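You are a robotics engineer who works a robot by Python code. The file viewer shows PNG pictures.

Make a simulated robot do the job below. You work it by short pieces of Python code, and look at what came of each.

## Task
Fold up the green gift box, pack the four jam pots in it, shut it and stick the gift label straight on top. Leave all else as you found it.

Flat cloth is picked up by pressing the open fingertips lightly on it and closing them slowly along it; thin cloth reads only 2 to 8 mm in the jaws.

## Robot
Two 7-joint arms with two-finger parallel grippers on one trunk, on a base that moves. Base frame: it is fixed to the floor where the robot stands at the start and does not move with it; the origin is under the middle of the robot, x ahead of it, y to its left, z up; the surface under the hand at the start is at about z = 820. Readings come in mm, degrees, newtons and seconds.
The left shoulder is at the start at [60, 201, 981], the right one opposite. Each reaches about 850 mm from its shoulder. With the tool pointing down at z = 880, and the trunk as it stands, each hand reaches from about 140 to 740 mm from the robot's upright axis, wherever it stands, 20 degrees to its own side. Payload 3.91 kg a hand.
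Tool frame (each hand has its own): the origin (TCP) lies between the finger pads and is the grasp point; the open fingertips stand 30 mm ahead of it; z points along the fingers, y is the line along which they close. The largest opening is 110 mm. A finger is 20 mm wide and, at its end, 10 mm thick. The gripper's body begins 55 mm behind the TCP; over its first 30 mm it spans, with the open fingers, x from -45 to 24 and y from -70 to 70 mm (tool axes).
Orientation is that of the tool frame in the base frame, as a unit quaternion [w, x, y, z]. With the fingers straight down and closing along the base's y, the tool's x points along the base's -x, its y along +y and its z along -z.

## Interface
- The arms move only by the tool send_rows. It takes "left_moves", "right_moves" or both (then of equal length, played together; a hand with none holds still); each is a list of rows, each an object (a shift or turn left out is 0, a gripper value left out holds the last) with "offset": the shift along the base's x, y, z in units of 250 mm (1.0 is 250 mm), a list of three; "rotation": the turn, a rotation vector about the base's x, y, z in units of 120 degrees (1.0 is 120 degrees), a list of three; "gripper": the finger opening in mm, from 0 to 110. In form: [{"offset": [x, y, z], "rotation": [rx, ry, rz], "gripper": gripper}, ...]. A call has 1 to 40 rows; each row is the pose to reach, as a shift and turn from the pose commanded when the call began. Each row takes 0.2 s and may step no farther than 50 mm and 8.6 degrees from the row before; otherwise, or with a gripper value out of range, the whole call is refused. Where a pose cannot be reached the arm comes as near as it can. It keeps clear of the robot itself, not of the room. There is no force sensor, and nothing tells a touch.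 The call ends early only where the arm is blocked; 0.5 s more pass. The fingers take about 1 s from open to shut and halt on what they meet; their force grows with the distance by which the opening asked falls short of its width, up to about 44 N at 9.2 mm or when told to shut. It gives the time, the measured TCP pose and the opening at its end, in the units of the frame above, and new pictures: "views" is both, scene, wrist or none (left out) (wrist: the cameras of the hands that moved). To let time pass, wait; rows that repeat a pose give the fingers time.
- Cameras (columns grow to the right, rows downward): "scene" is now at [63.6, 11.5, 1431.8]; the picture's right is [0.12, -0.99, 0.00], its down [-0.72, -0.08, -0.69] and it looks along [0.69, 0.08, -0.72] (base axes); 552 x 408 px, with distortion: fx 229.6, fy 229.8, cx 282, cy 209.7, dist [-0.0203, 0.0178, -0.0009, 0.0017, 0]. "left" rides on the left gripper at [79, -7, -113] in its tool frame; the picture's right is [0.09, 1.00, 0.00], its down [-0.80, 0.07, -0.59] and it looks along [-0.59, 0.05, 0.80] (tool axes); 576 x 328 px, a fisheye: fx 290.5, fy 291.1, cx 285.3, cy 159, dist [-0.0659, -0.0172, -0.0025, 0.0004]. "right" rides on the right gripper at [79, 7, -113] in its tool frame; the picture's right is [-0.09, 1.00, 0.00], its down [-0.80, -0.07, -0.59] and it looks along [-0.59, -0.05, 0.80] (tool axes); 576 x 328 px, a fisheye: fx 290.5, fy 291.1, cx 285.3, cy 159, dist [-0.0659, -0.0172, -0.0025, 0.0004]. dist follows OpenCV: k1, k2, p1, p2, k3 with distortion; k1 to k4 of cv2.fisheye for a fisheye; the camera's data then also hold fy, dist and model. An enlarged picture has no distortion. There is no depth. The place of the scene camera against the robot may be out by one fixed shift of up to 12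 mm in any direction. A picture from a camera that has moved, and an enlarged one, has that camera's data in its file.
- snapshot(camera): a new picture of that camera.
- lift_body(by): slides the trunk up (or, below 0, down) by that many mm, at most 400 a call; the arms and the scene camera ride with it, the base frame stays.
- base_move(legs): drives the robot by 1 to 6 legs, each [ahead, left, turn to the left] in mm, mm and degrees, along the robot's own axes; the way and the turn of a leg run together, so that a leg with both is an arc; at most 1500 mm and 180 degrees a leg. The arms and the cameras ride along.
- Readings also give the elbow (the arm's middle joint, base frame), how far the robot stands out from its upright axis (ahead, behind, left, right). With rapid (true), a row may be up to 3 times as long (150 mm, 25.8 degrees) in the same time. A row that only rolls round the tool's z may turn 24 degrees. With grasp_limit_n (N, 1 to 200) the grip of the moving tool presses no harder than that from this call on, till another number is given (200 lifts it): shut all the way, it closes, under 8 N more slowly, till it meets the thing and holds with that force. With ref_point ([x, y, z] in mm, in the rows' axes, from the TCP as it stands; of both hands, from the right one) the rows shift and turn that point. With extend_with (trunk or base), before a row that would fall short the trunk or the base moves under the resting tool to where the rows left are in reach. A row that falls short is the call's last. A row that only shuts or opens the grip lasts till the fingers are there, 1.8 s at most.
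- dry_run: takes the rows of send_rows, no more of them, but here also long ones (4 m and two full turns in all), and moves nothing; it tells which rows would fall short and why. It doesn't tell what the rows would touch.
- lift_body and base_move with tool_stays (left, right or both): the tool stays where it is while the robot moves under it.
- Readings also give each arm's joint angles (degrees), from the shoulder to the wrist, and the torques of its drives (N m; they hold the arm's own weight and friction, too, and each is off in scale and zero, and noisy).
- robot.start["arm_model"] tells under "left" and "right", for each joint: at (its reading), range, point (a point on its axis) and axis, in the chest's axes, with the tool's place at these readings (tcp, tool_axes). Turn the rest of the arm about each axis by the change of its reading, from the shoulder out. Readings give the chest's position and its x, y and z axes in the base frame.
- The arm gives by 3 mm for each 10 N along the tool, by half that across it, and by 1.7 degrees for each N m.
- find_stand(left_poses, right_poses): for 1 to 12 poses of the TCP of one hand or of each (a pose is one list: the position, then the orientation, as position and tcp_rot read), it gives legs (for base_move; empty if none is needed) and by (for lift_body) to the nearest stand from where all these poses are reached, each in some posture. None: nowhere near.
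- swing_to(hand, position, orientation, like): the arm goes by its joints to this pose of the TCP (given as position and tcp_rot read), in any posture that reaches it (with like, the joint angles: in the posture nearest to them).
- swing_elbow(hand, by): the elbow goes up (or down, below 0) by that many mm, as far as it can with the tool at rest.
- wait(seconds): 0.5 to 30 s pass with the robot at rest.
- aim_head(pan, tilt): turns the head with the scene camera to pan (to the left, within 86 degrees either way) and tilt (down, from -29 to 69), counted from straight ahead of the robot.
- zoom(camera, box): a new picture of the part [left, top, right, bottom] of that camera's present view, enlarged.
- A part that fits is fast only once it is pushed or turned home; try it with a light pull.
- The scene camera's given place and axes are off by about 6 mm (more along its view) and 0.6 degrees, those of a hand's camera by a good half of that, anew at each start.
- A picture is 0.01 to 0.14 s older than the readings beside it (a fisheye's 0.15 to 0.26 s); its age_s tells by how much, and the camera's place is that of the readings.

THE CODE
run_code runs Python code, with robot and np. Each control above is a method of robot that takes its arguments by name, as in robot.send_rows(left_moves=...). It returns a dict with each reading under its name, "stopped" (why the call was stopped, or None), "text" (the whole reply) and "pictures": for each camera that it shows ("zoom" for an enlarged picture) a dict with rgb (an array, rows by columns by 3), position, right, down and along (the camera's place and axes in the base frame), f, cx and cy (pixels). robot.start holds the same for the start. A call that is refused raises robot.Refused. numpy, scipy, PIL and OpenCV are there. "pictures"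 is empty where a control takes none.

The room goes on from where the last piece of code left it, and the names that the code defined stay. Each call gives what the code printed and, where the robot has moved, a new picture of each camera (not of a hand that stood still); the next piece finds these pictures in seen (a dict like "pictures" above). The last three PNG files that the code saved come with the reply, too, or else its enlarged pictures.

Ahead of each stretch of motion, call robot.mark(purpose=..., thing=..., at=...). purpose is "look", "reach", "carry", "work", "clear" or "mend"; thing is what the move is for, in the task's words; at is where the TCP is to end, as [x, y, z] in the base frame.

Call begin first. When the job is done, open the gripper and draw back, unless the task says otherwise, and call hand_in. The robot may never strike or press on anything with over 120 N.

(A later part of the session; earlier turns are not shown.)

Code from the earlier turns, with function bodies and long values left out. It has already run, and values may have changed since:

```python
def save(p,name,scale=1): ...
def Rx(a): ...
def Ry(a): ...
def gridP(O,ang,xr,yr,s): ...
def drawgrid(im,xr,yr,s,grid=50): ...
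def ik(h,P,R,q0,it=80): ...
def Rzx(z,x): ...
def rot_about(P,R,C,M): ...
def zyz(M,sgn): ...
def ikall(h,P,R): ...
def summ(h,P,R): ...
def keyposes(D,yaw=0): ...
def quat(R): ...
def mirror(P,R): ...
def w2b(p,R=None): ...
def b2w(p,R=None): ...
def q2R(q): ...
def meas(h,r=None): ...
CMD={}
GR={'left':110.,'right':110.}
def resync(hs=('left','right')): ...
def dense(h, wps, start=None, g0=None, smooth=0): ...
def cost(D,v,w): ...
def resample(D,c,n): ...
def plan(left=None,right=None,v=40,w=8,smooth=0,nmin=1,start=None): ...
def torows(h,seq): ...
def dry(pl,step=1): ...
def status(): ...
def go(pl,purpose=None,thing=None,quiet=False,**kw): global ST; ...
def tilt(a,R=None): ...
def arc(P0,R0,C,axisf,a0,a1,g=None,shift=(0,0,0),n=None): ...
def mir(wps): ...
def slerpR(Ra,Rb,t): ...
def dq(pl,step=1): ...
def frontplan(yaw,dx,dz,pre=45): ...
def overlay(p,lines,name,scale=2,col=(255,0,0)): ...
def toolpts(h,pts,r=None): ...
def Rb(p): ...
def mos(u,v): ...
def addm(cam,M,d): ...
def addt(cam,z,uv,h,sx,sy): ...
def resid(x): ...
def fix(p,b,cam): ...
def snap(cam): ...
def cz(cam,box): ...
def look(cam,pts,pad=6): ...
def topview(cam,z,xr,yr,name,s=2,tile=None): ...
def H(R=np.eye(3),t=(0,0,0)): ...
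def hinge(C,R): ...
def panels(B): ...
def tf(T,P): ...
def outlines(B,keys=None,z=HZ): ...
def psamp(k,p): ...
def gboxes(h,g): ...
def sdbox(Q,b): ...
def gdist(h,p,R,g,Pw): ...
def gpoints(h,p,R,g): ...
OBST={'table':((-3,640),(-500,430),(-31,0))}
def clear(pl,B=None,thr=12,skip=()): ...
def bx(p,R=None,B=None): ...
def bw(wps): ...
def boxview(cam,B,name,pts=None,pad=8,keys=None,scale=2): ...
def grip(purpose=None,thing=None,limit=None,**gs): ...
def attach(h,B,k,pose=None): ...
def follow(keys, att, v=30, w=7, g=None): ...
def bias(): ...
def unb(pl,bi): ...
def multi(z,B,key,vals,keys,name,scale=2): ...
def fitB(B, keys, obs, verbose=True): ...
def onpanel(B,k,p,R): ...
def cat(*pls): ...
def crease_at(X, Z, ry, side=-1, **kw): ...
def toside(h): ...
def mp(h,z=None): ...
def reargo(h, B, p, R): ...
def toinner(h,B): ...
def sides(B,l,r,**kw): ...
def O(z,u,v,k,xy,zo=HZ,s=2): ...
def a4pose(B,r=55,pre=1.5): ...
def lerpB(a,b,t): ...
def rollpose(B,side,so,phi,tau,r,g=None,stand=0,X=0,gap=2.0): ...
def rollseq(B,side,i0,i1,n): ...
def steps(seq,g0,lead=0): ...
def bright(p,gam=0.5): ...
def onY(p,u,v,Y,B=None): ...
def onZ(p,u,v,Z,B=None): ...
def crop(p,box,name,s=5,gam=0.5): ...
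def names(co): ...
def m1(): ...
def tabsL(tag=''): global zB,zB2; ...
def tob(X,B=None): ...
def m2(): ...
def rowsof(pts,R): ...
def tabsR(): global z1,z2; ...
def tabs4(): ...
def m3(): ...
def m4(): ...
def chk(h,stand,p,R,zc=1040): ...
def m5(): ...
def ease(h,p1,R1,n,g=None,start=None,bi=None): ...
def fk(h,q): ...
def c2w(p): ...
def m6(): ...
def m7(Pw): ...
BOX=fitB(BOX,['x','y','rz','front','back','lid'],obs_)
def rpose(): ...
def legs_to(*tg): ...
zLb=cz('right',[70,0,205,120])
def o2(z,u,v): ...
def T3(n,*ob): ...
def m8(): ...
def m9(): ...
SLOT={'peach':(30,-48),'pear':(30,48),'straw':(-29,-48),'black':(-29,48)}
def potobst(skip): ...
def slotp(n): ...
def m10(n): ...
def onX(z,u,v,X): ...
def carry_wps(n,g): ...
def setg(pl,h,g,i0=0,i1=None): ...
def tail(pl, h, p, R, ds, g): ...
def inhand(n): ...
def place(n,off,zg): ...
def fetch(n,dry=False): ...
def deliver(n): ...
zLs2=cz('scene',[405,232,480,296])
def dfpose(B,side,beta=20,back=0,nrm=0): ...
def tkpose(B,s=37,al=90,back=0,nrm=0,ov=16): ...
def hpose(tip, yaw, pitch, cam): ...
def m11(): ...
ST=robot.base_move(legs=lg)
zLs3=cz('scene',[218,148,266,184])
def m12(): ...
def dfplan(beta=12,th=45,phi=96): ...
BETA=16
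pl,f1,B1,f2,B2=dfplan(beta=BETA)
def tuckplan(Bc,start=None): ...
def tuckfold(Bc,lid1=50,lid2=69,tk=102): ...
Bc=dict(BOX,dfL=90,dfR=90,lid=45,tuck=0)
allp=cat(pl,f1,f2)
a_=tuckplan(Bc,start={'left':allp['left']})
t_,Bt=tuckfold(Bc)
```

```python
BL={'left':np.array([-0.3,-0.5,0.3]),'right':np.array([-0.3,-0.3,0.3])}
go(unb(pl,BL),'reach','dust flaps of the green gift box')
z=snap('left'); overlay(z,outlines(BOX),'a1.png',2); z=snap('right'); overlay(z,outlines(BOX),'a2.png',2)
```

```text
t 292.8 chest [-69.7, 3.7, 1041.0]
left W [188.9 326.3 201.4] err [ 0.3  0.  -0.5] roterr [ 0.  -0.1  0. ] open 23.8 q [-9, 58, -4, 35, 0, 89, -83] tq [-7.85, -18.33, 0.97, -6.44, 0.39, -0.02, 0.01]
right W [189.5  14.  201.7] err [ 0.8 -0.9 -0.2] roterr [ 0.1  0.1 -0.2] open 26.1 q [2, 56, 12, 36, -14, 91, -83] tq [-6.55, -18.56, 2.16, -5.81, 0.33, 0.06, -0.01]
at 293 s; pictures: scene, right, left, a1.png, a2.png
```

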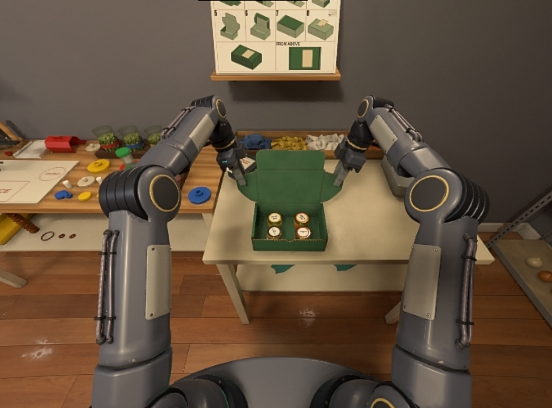

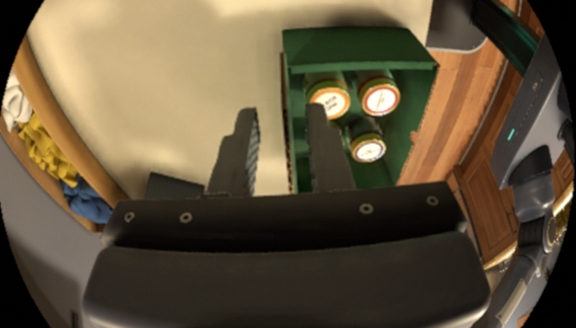

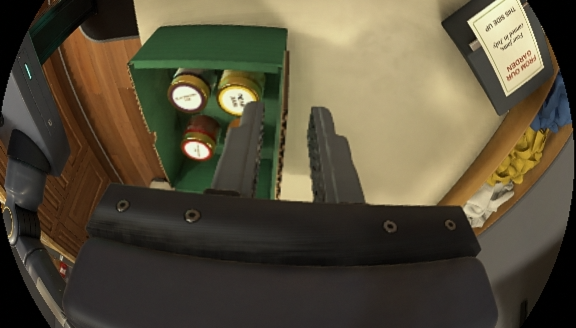

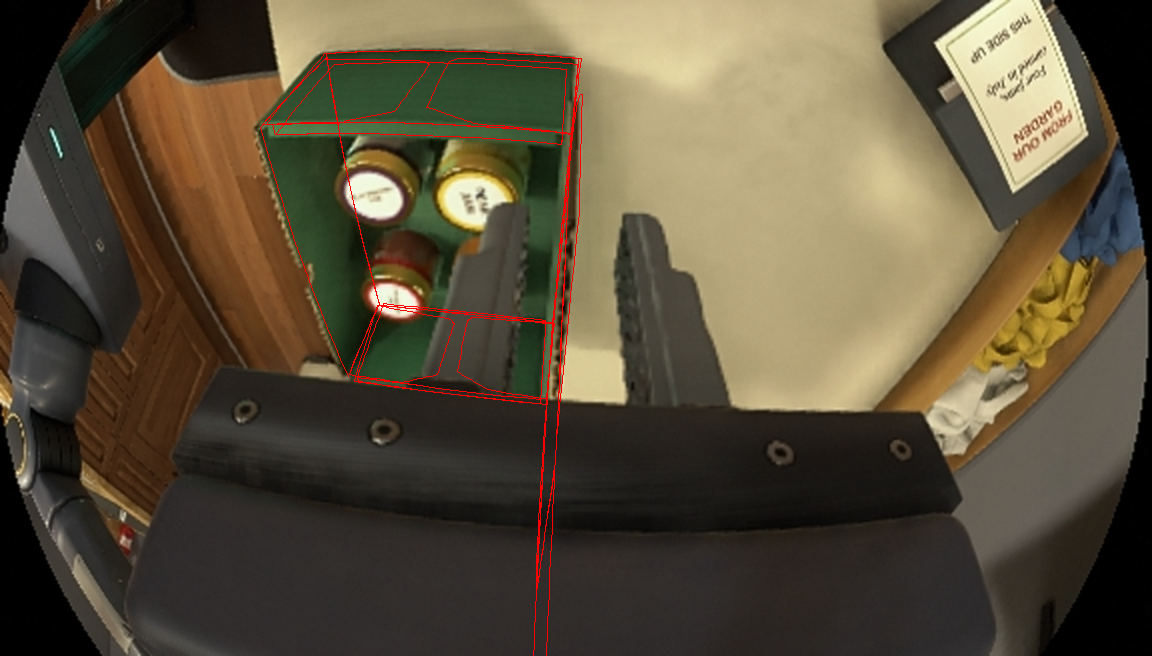

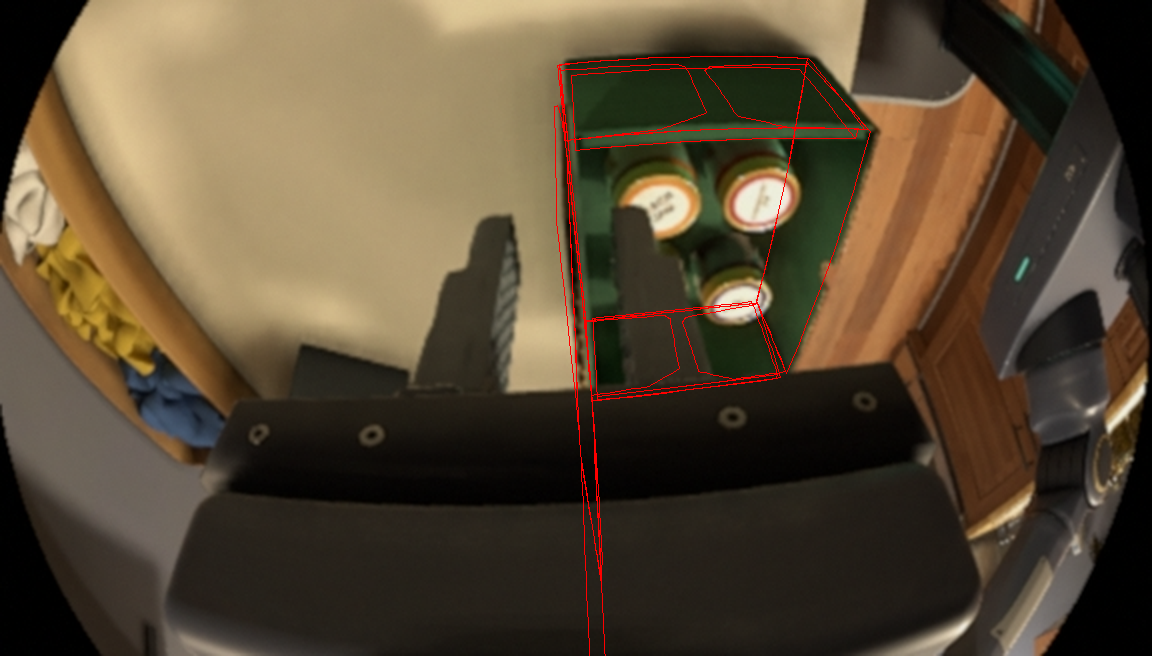

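```python
zLh=cz('left',[435,0,560,120])
BOX['x']=107.1
BL={'left':np.array([0.0,-0.5,-0.2]),'right':np.array([0.3,-0.8,0.0])}
_,f1,B1,f2,B2=dfplan(beta=BETA)
B0=dict(BOX,dfL=0,dfR=0)
pc={'left':[dfpose(B0,'L',BETA)+(0,)]*4,'right':[dfpose(B0,'R',BETA)+(0,)]*4}
go(unb(pc,BL),'reach','dust flaps of the green gift box',grasp_limit_n=12)
if max(ST['left_opening'],ST['right_opening'])<5 and min(ST['left_opening'],ST['right_opening'])>0.8:
    go(unb(f1,BL),'work','dust flaps of the green gift box')
    Bn=B1[-1]
    z=snap('left'); overlay(z,outlines(Bn),'a1.png',2); z=snap('right'); overlay(z,outlines(Bn),'a2.png',2)
    boxview('scene',Bn,'a3.png')
```

```text
t 294.6 chest [-69.5, 3.9, 1041.0]
left W [187.9 325.9 200.8] err [ 1.  -0.3 -1.6] roterr [-0.1  0.2  0.2] open 2.3 q [-9, 58, -4, 36, 0, 89, -83] tq [-8.81, -18.92, 1.0, -5.96, 0.42, 0.16, -0.01]
right W [187.4  14.5 201.5] err [ 0.8 -0.9 -0.7] roterr [ 0.1  0.2 -0.1] open 2.5 q [2, 56, 12, 36, -14, 91, -83] tq [-6.15, -18.81, 2.07, -5.87, 0.15, -0.3, -0.07]
t 297.6 chest [-70.0, 3.6, 1040.9]
left W [139.  272.1 203.4] err [-0.  -1.2 -0.8] roterr [ 0.   0.  -0.1] open 2.3 q [-40, 48, -35, 69, 1, 61, 19] tq [-6.28, -15.32, -0.49, -8.31, -0.09, -0.43, 0.04]
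right W [138.4  68.6 204. ] err [-0.4  0.1  0. ] roterr [0.2 0.3 0.1] open 2.5 q [-24, 40, -15, 72, -17, 61, 25] tq [-5.16, -14.77, 1.72, -6.5, 0.19, -0.37, -0.05]
at 298 s; pictures: scene, right, left, a1.png, a2.png, a3.png
```

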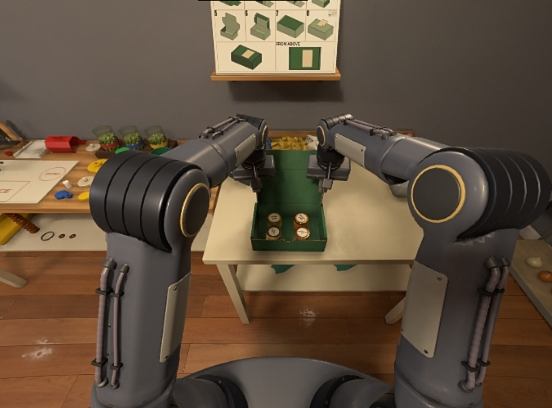

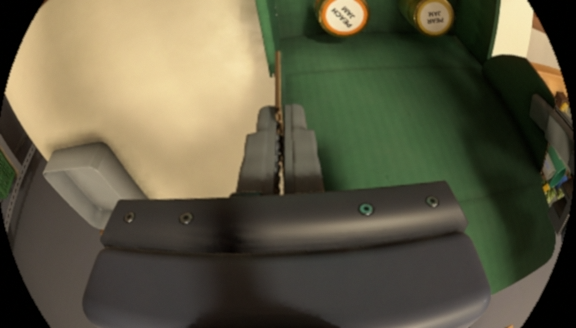

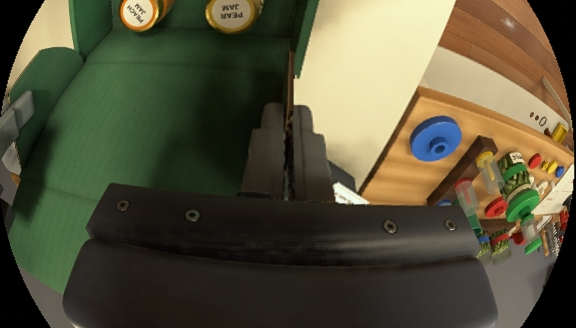

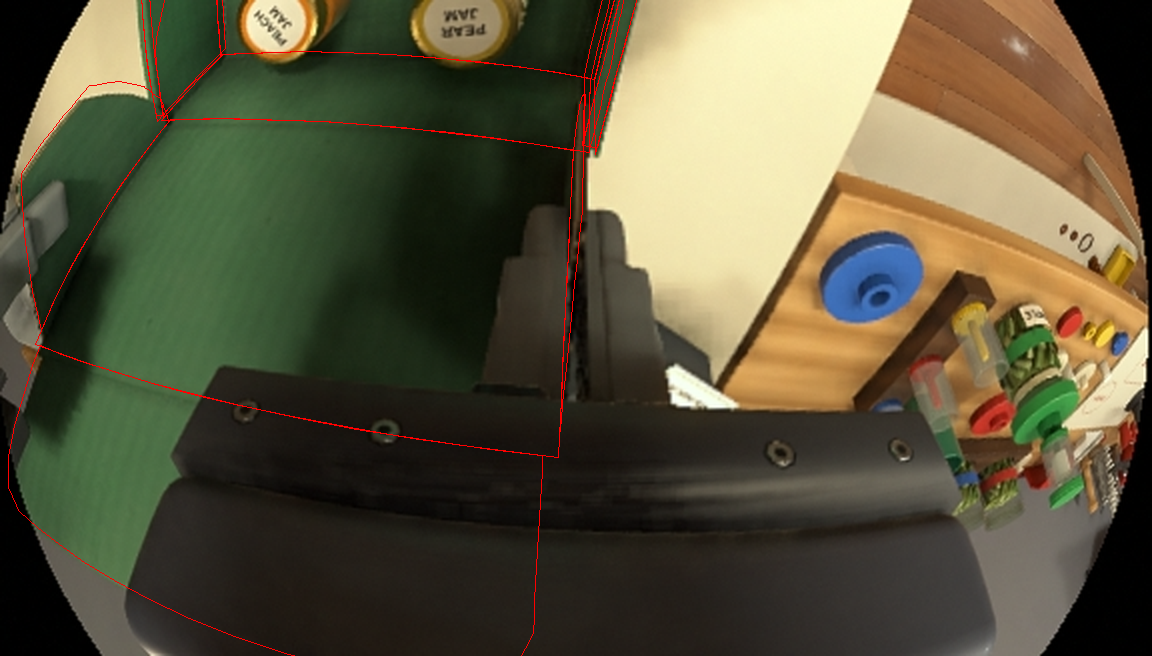

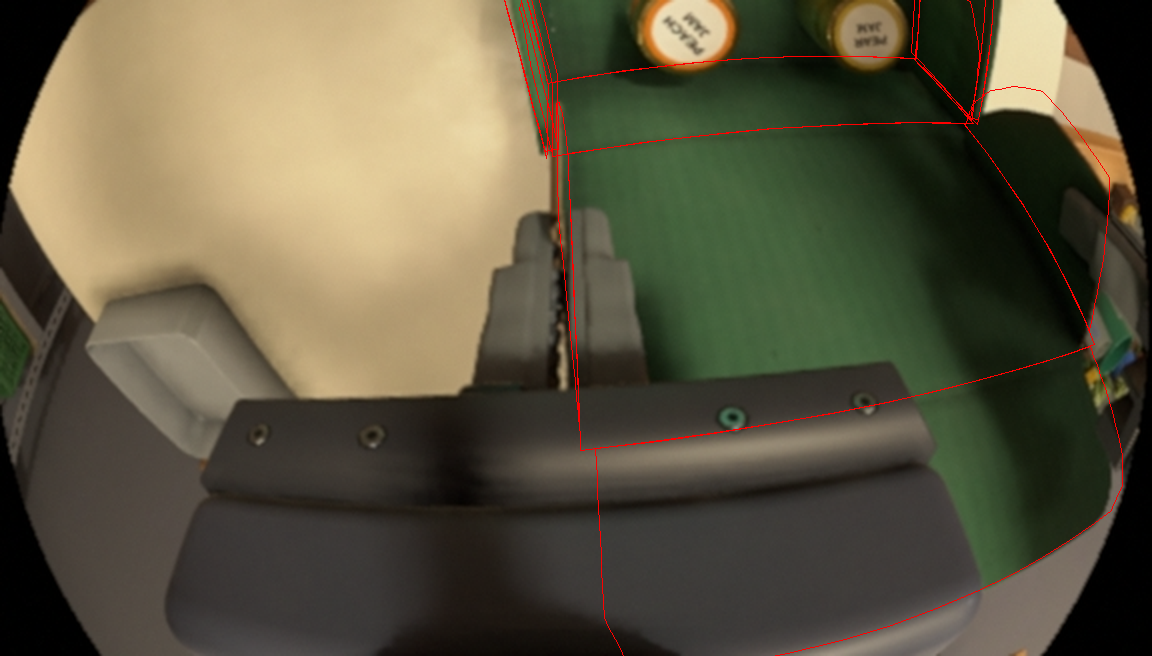

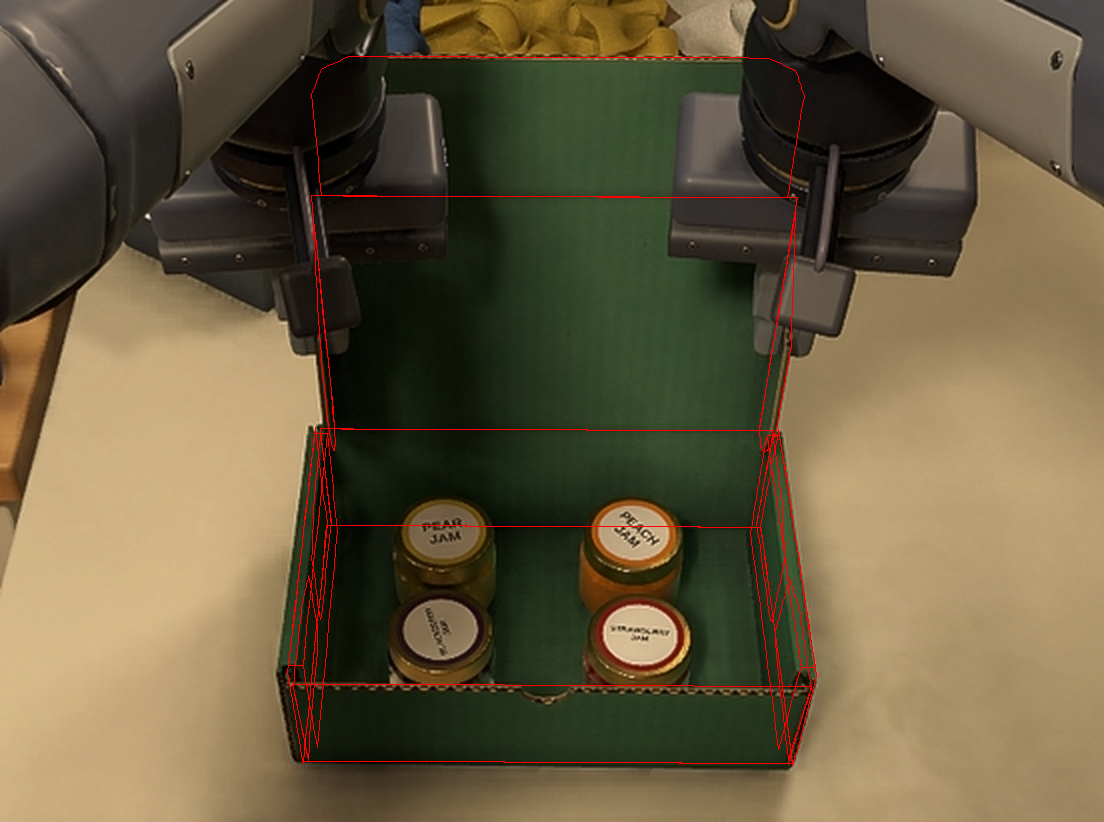

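```python
BL={'left':np.array([0.0,-0.8,-0.5]),'right':np.array([0.0,-0.3,0.0])}
k_=3; print([round(b['lid'],1) for b in B2])
go(unb({h:s[:k_] for h,s in f2.items()},BL),'work','lid of the green gift box')
Bn=B2[k_-1]
z=look('scene',[bx([20,125,60]),bx([80,90,110])],4); save(bright(z,0.6),'a1.png',1)
z=look('scene',[bx([20,-125,60]),bx([80,-90,110])],4); save(bright(z,0.6),'a2.png',1)
boxview('scene',Bn,'a3.png')
```

```text
[np.float64(4.7), np.float64(10.5), np.float64(16.2), np.float64(22.0), np.float64(27.7), np.float64(33.5), np.float64(39.2), np.float64(45.0)]
t 298.7 chest [-69.6, 3.9, 1040.7]
left W [103.4 273.1 186.4] err [ 0.4 -0.4  0.5] roterr [ 0.1  0.1 -0.3] open 2.3 q [-54, 41, -44, 95, -4, 30, 27] tq [-5.06, -11.69, -1.34, -7.57, -0.28, -0.72, 0.07]
right W [102.2  67.1 188.2] err [-0.8 -0.8  2.8] roterr [-0.2  0.1  0.2] open 2.5 q [-35, 30, -24, 98, -31, 31, 41] tq [-3.39, -9.49, 0.88, -5.55, -0.02, -0.41, 0.02]
at 299 s; pictures: scene, right, left, a1.png, a2.png, a3.png
```

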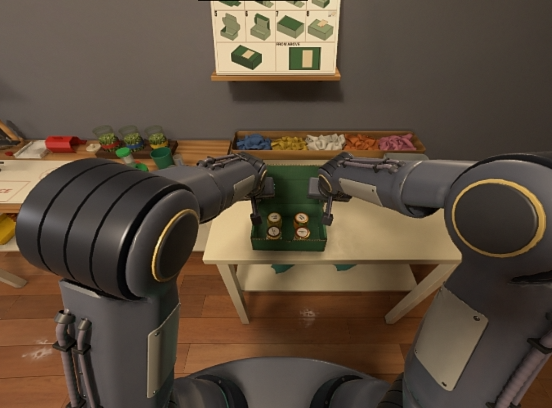

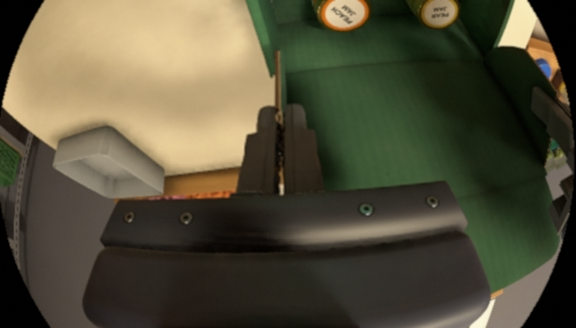

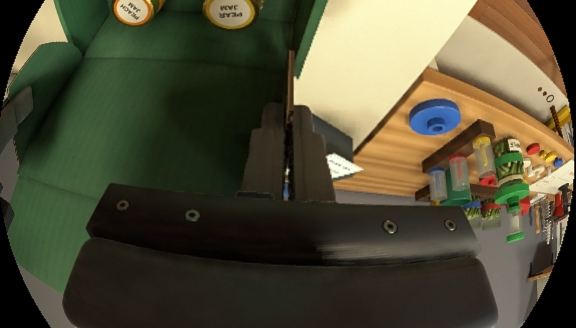

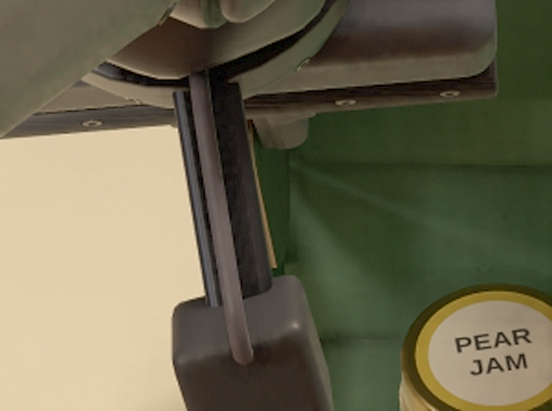

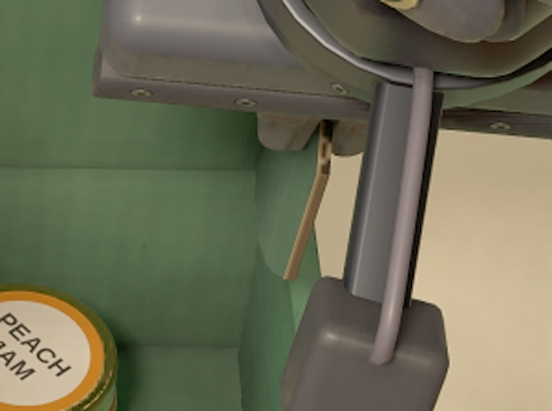

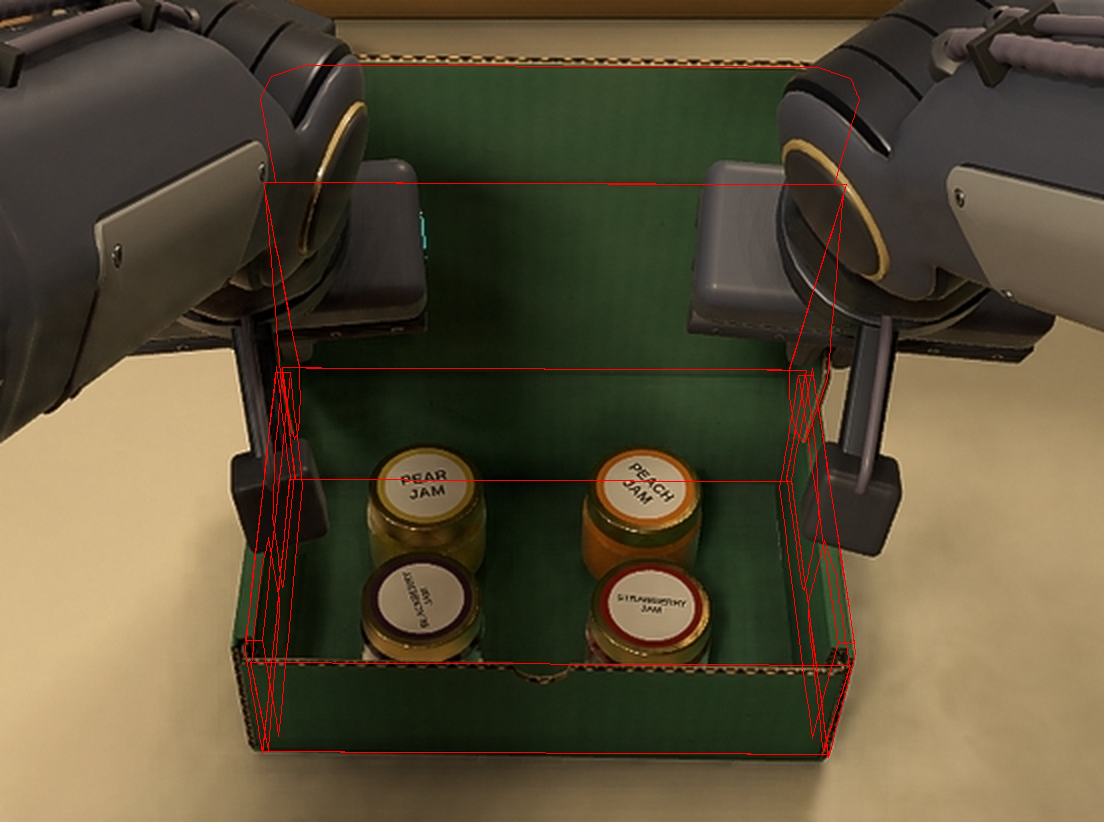

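```python
ST=robot.wait(seconds=0.5); status()
za=cz('left',[255,0,345,110]); save(bright(za,0.5),'a1.png',1)
zb_=cz('right',[225,0,315,110]); save(bright(zb_,0.5),'a2.png',1)
```

```text
left W [103.7 272.7 186.5] err [ 0.7 -0.8  0.6] roterr [ 0.1  0.2 -0.1] open 2.3 q [-54, 41, -44, 95, -4, 30, 27] tq [-5.71, -12.01, -1.41, -7.39, -0.35, -0.66, 0.12]
right W [100.8  68.1 186.3] err [-2.2  0.2  0.9] roterr [-0.1  0.3  0.1] open 2.5 q [-35, 31, -24, 98, -30, 31, 41] tq [-3.77, -9.86, 0.79, -5.13, -0.11, -0.4, 0.07]
at 299 s; pictures: scene, a1.png, a2.png
```

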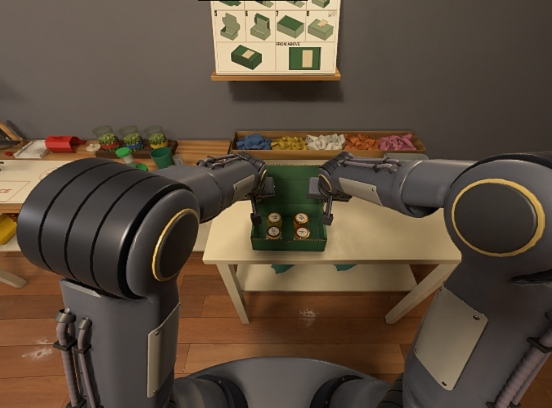

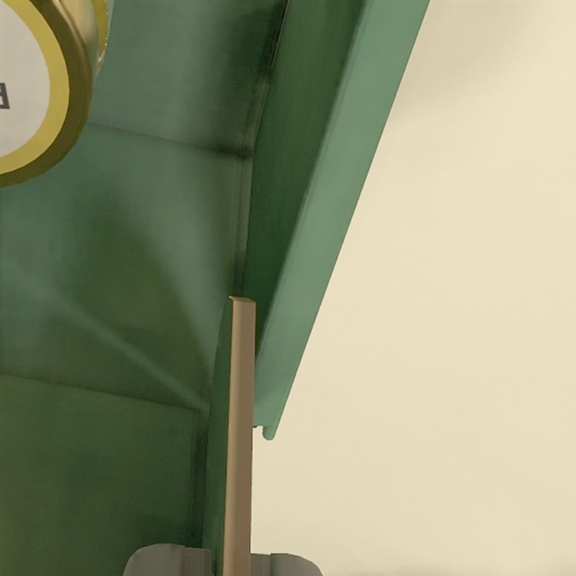

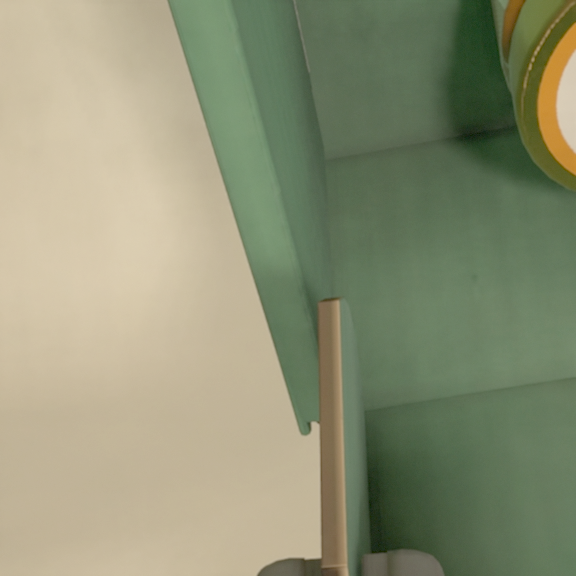

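```python
BL={'left':np.array([0.5,-0.8,0.3]),'right':np.array([-1.0,0.0,0.5])}
rest={h:s[k_:] for h,s in f2.items()}
print(dq(rest))
go(unb(rest,BL),'work','lid of the green gift box')
Bn=B2[-1]
zq=boxview('scene',Bn,'a3.png')
z=snap('left'); overlay(z,outlines(Bn),'a1.png',2); z=snap('right'); overlay(z,outlines(Bn),'a2.png',2)
```

```text
OK
t 302.5 chest [-70.6, 4.0, 1041.3]
left W [ 57.9 273.6 133.2] err [-1.7  0.  -0.2] roterr [ 0.2 -0.2 -0.1] open 2.3 q [-15, 39, 12, 124, -133, 54, 141] tq [-5.75, -12.51, 2.02, -3.6, -0.74, 0.55, 0.08]
right W [ 61.3  68.7 135.6] err [0.2 1.  2.4] roterr [-0.1 -0.2  0.3] open 2.7 q [-72, 71, -76, 127, -23, -35, 72] tq [-1.4, -9.86, -2.92, -1.22, 0.38, 0.61, 0.1]
at 303 s; pictures: scene, right, left, a3.png, a1.png, a2.png
```

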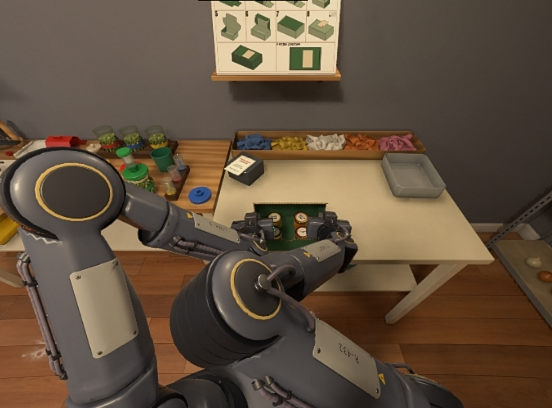

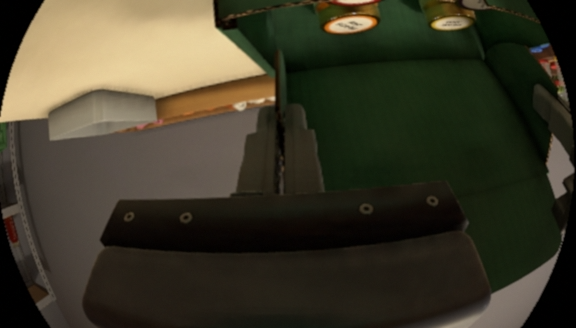

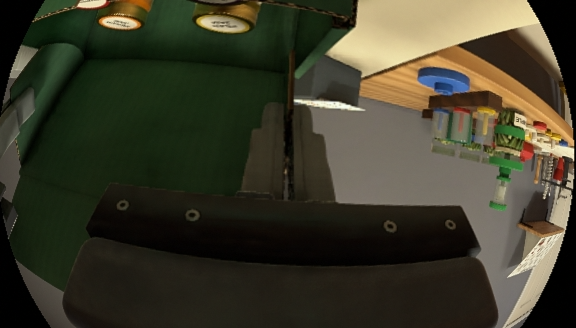

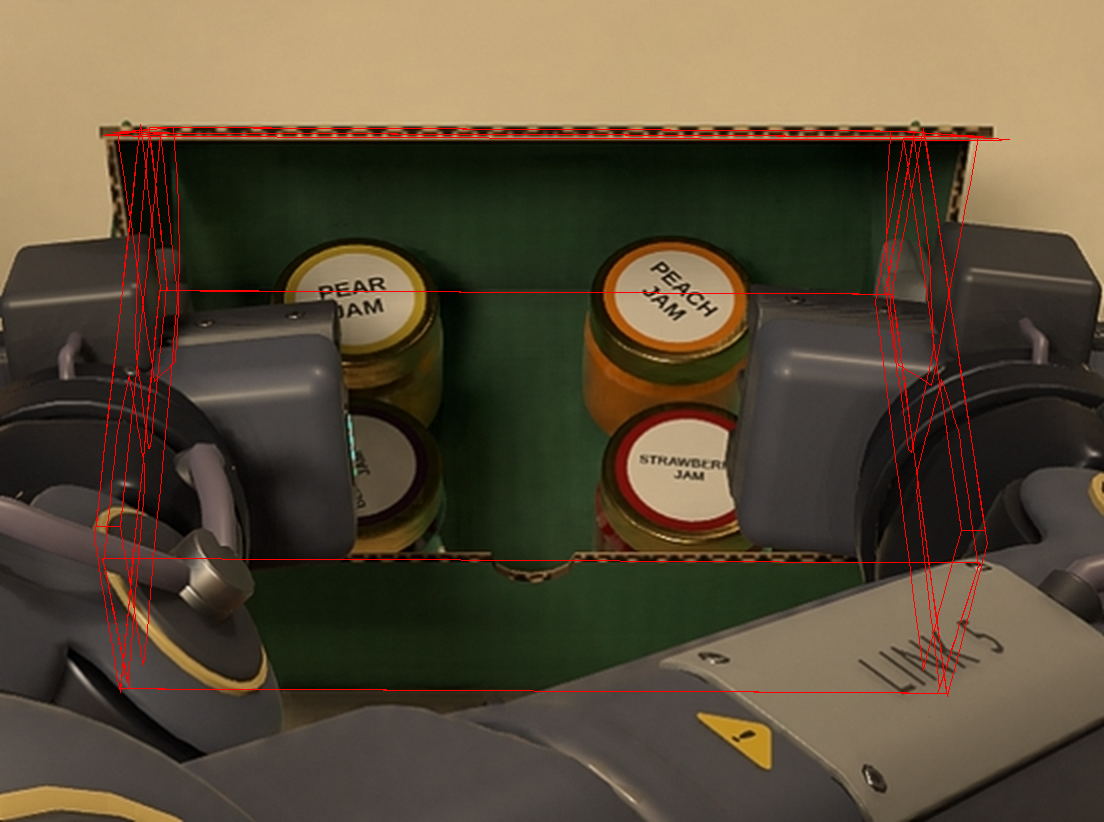

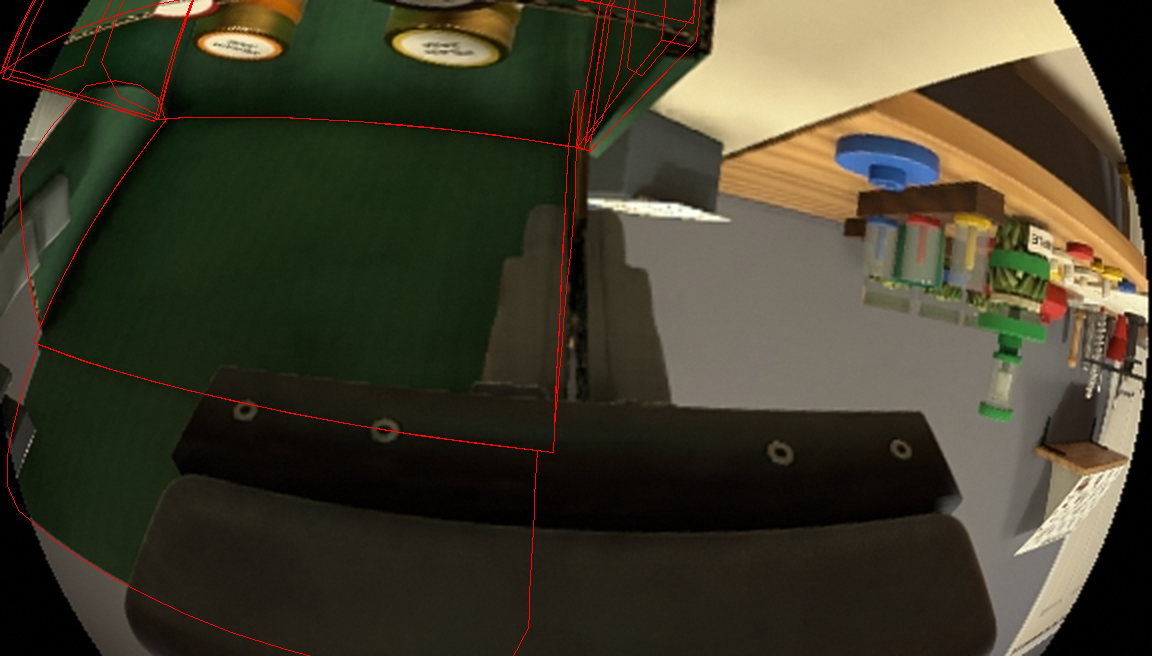

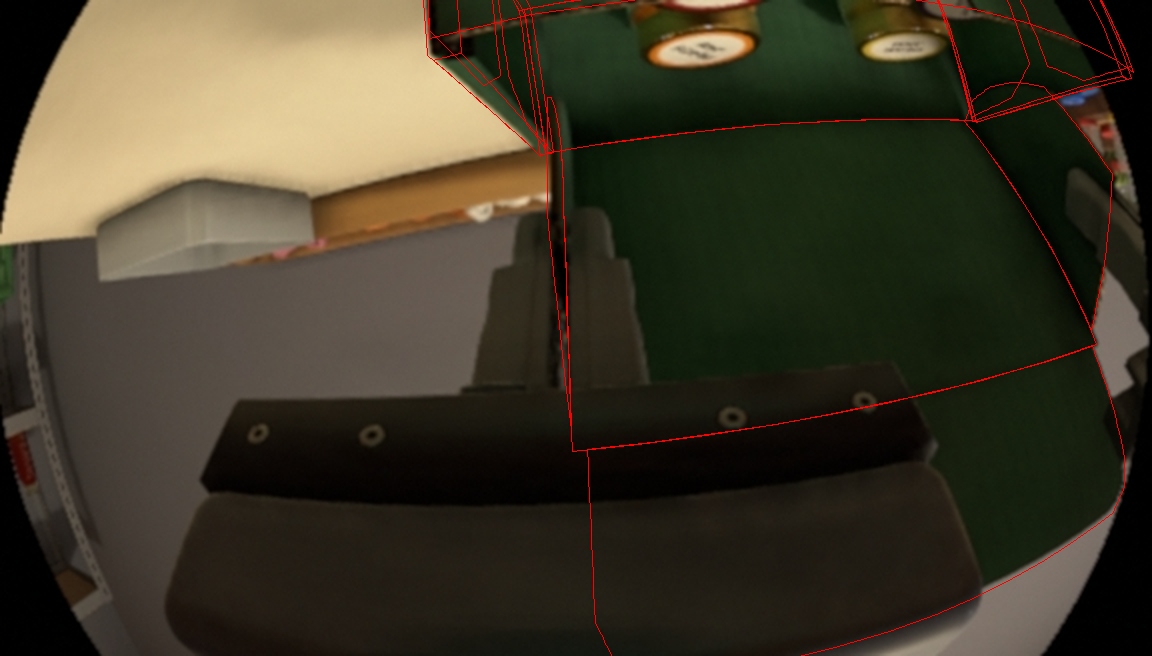

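```python
BOX.update(x=108.0,y=171.5,rz=-0.5)
Bc=dict(BOX,dfL=90,dfR=90,lid=45.3,tuck=0)
print(dfpose(dict(Bc,dfL=96),'L',BETA)[0],dfpose(dict(Bc,dfR=96),'R',BETA)[0])
st0={'left':[(CMD['left'][0]+BL['left']+[0,1.5*i,0],CMD['left'][1],20) for i in (1,2)]}
a_=tuckplan(Bc,start=st0); t_,Bt=tuckfold(Bc)
print(len(a_['left']),len(t_['left']),dq(a_),dq(cat(a_,t_)))
clear(a_,Bc,thr=12)
print(ST['left_elbow'],ST['right_elbow'])
```

```text
[ 61.6  274.43 133.1 ] [ 59.81  69.39 133.1 ]
21 16 OK OK
clear(21 rows): left-f+-dfL 2.8@0; left-f--dfL 10.2@1; left-f+-tuck 8.7@18; left-f--tuck 8.6@19
[153.4, 278.9, 1307.0] [82.4, 75.7, 1248.5]
at 303 s; pictures: scene
```

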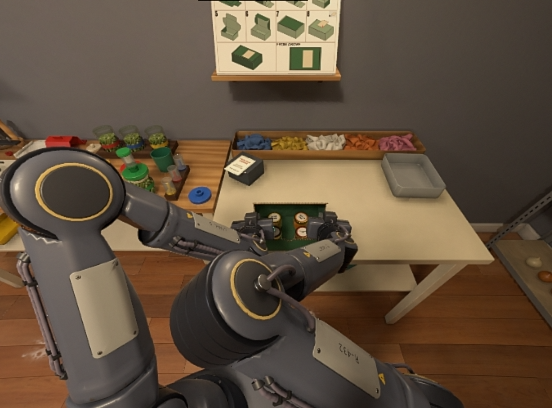

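```python
grip('clear','left dust flap of the green gift box',left=20)
BL['left']=np.array([-0.5,-0.3,0.0])
a_=tuckplan(Bc); r_=dq(a_); print(r_,len(a_['left']))
if r_=='OK':
    go(unb(a_,BL),'reach','tuck flap of the green gift box')
    z=snap('left'); overlay(z,outlines(Bc),'a1.png',2); zT1=z
    zq=boxview('scene',Bc,'a3.png')
```

```text
t 304.3 chest [-70.8, 4.1, 1041.2]
left W [ 59.7 274.5 133.7] err [0.1 1.  0.3] roterr [ 0.3 -0.2  0.1] open 20.1 q [-15, 39, 12, 123, -133, 54, 141] tq [-5.07, -10.88, 1.96, -3.44, -0.95, 0.51, 0.06]
right W [ 61.1  68.6 135.2] err [-0.  1.  2.] roterr [-0.  -0.2  0.2] open 2.2 q [-72, 72, -76, 127, -23, -35, 72] tq [-1.45, -10.25, -4.03, -1.59, 0.44, 0.35, 0.18]
OK 19
t 309.2 chest [-70.9, 5.4, 1040.9]
left W [ 58.8 289.3 205.3] err [ 0.7  0.1 -0.6] roterr [-0.1  0.1 -0.1] open 20.1 q [40, 56, 46, 88, -143, -64, 18] tq [-5.66, -14.91, 4.85, -2.12, 1.11, -0.39, -0.02]
right W [ 60.1  69.1 134. ] err [-1.   1.4  0.8] roterr [ 0.1 -0.1  0.1] open 2.5 q [-71, 71, -76, 127, -23, -35, 72] tq [-1.58, -10.15, -3.75, -1.95, 0.5, 0.27, 0.14]
at 309 s; pictures: scene, left, a1.png, a3.png
```

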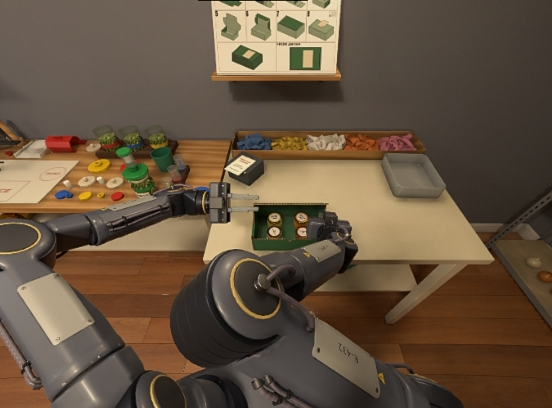

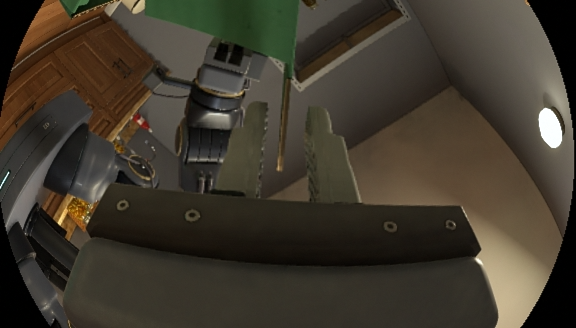

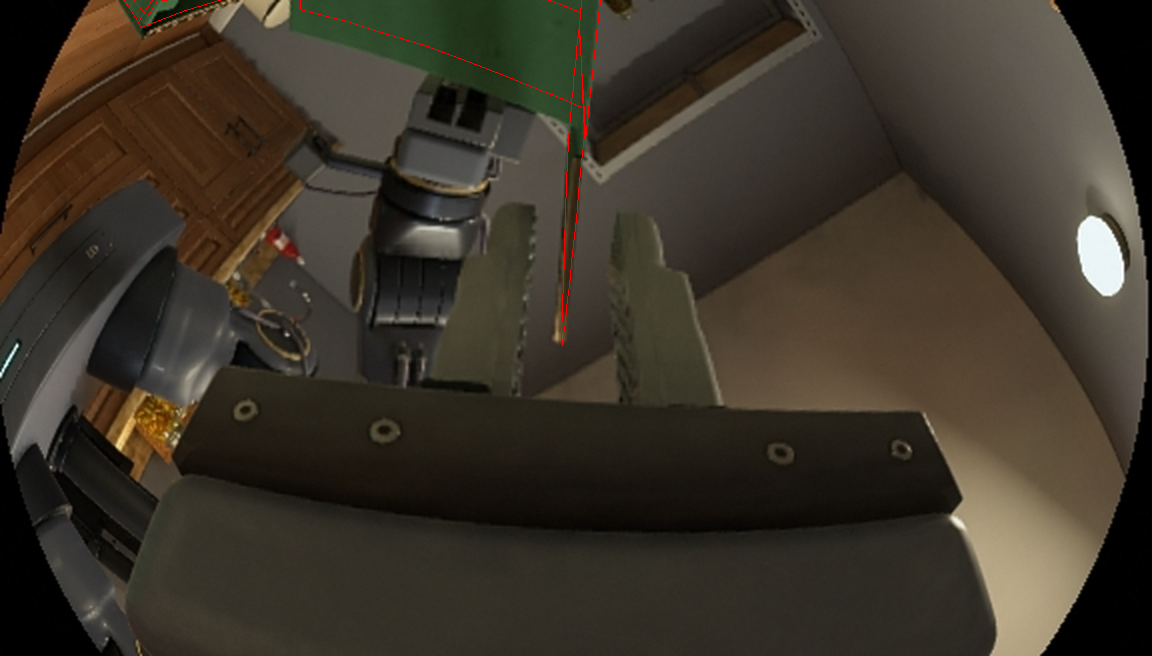

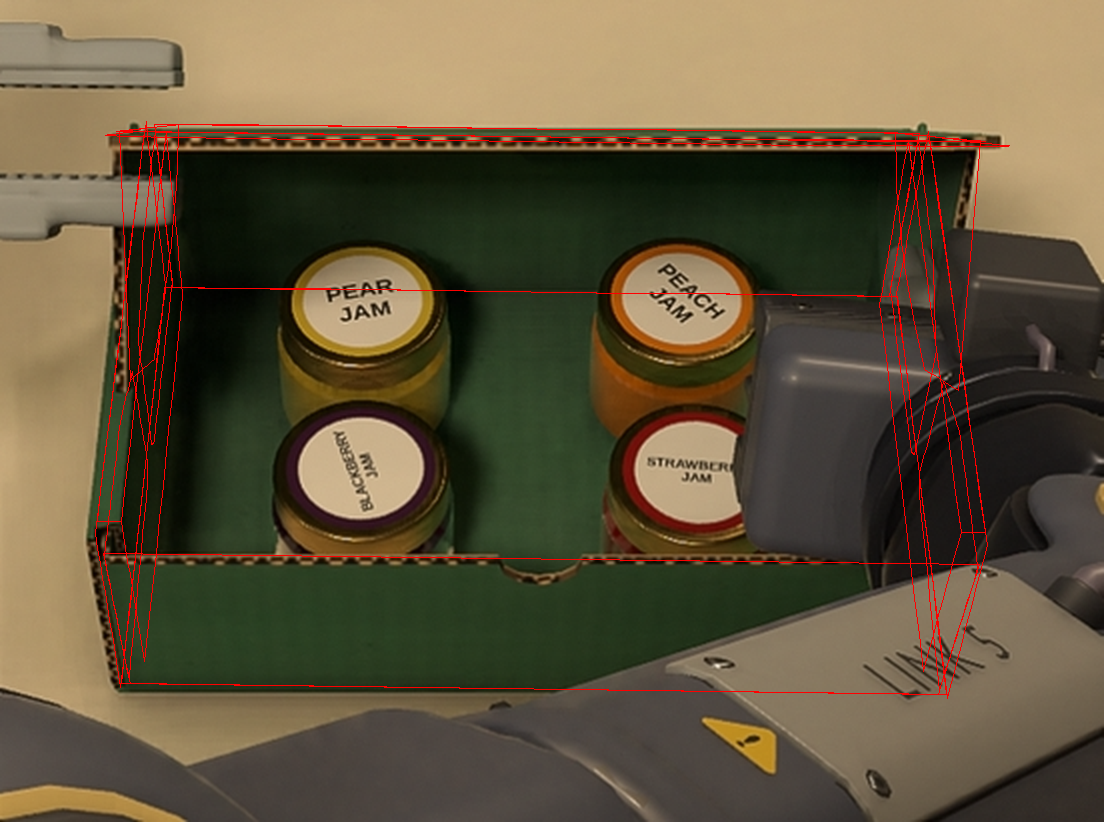

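```python
p_,R_=tkpose(Bc,nrm=1.2)
BL['left']=np.array([0.5,0.0,-0.5])
go(unb({'left':[(p_,R_,0)]*5},BL),'reach','tuck flap of the green gift box',grasp_limit_n=14)
zT2=cz('left',[130,0,340,180]); overlay(bright(zT2,0.7),outlines(Bc),'a1.png',2)
zT3=cz('left',[30,0,150,60]); overlay(bright(zT3,0.7),outlines(Bc),'a2.png',2)
zq=look('scene',[bx([-80,-125,0]),bx([80,125,80]),bx([-80,125,0]),bx([-70,-110,230]),bx([-70,130,230])],3); save(zq,'a3.png',2)
```

```text
t 310.7 chest [-70.9, 5.4, 1040.8]
left W [ 56.9 288.2 204.5] err [ 0.7 -0.8 -1.1] roterr [-0.4  0.2  0.2] open 2.3 q [40, 56, 46, 88, -143, -64, 17] tq [-5.69, -15.48, 5.16, -1.99, 1.51, -0.4, 0.0]
right W [ 60.1  69.1 134. ] err [-1.   1.4  0.8] roterr [ 0.1 -0.1  0.1] open 2.5 q [-72, 71, -76, 127, -23, -35, 72] tq [-1.54, -10.6, -4.03, -1.87, 0.48, 0.41, 0.05]
at 311 s; pictures: scene, left, a1.png, a2.png, a3.png
```

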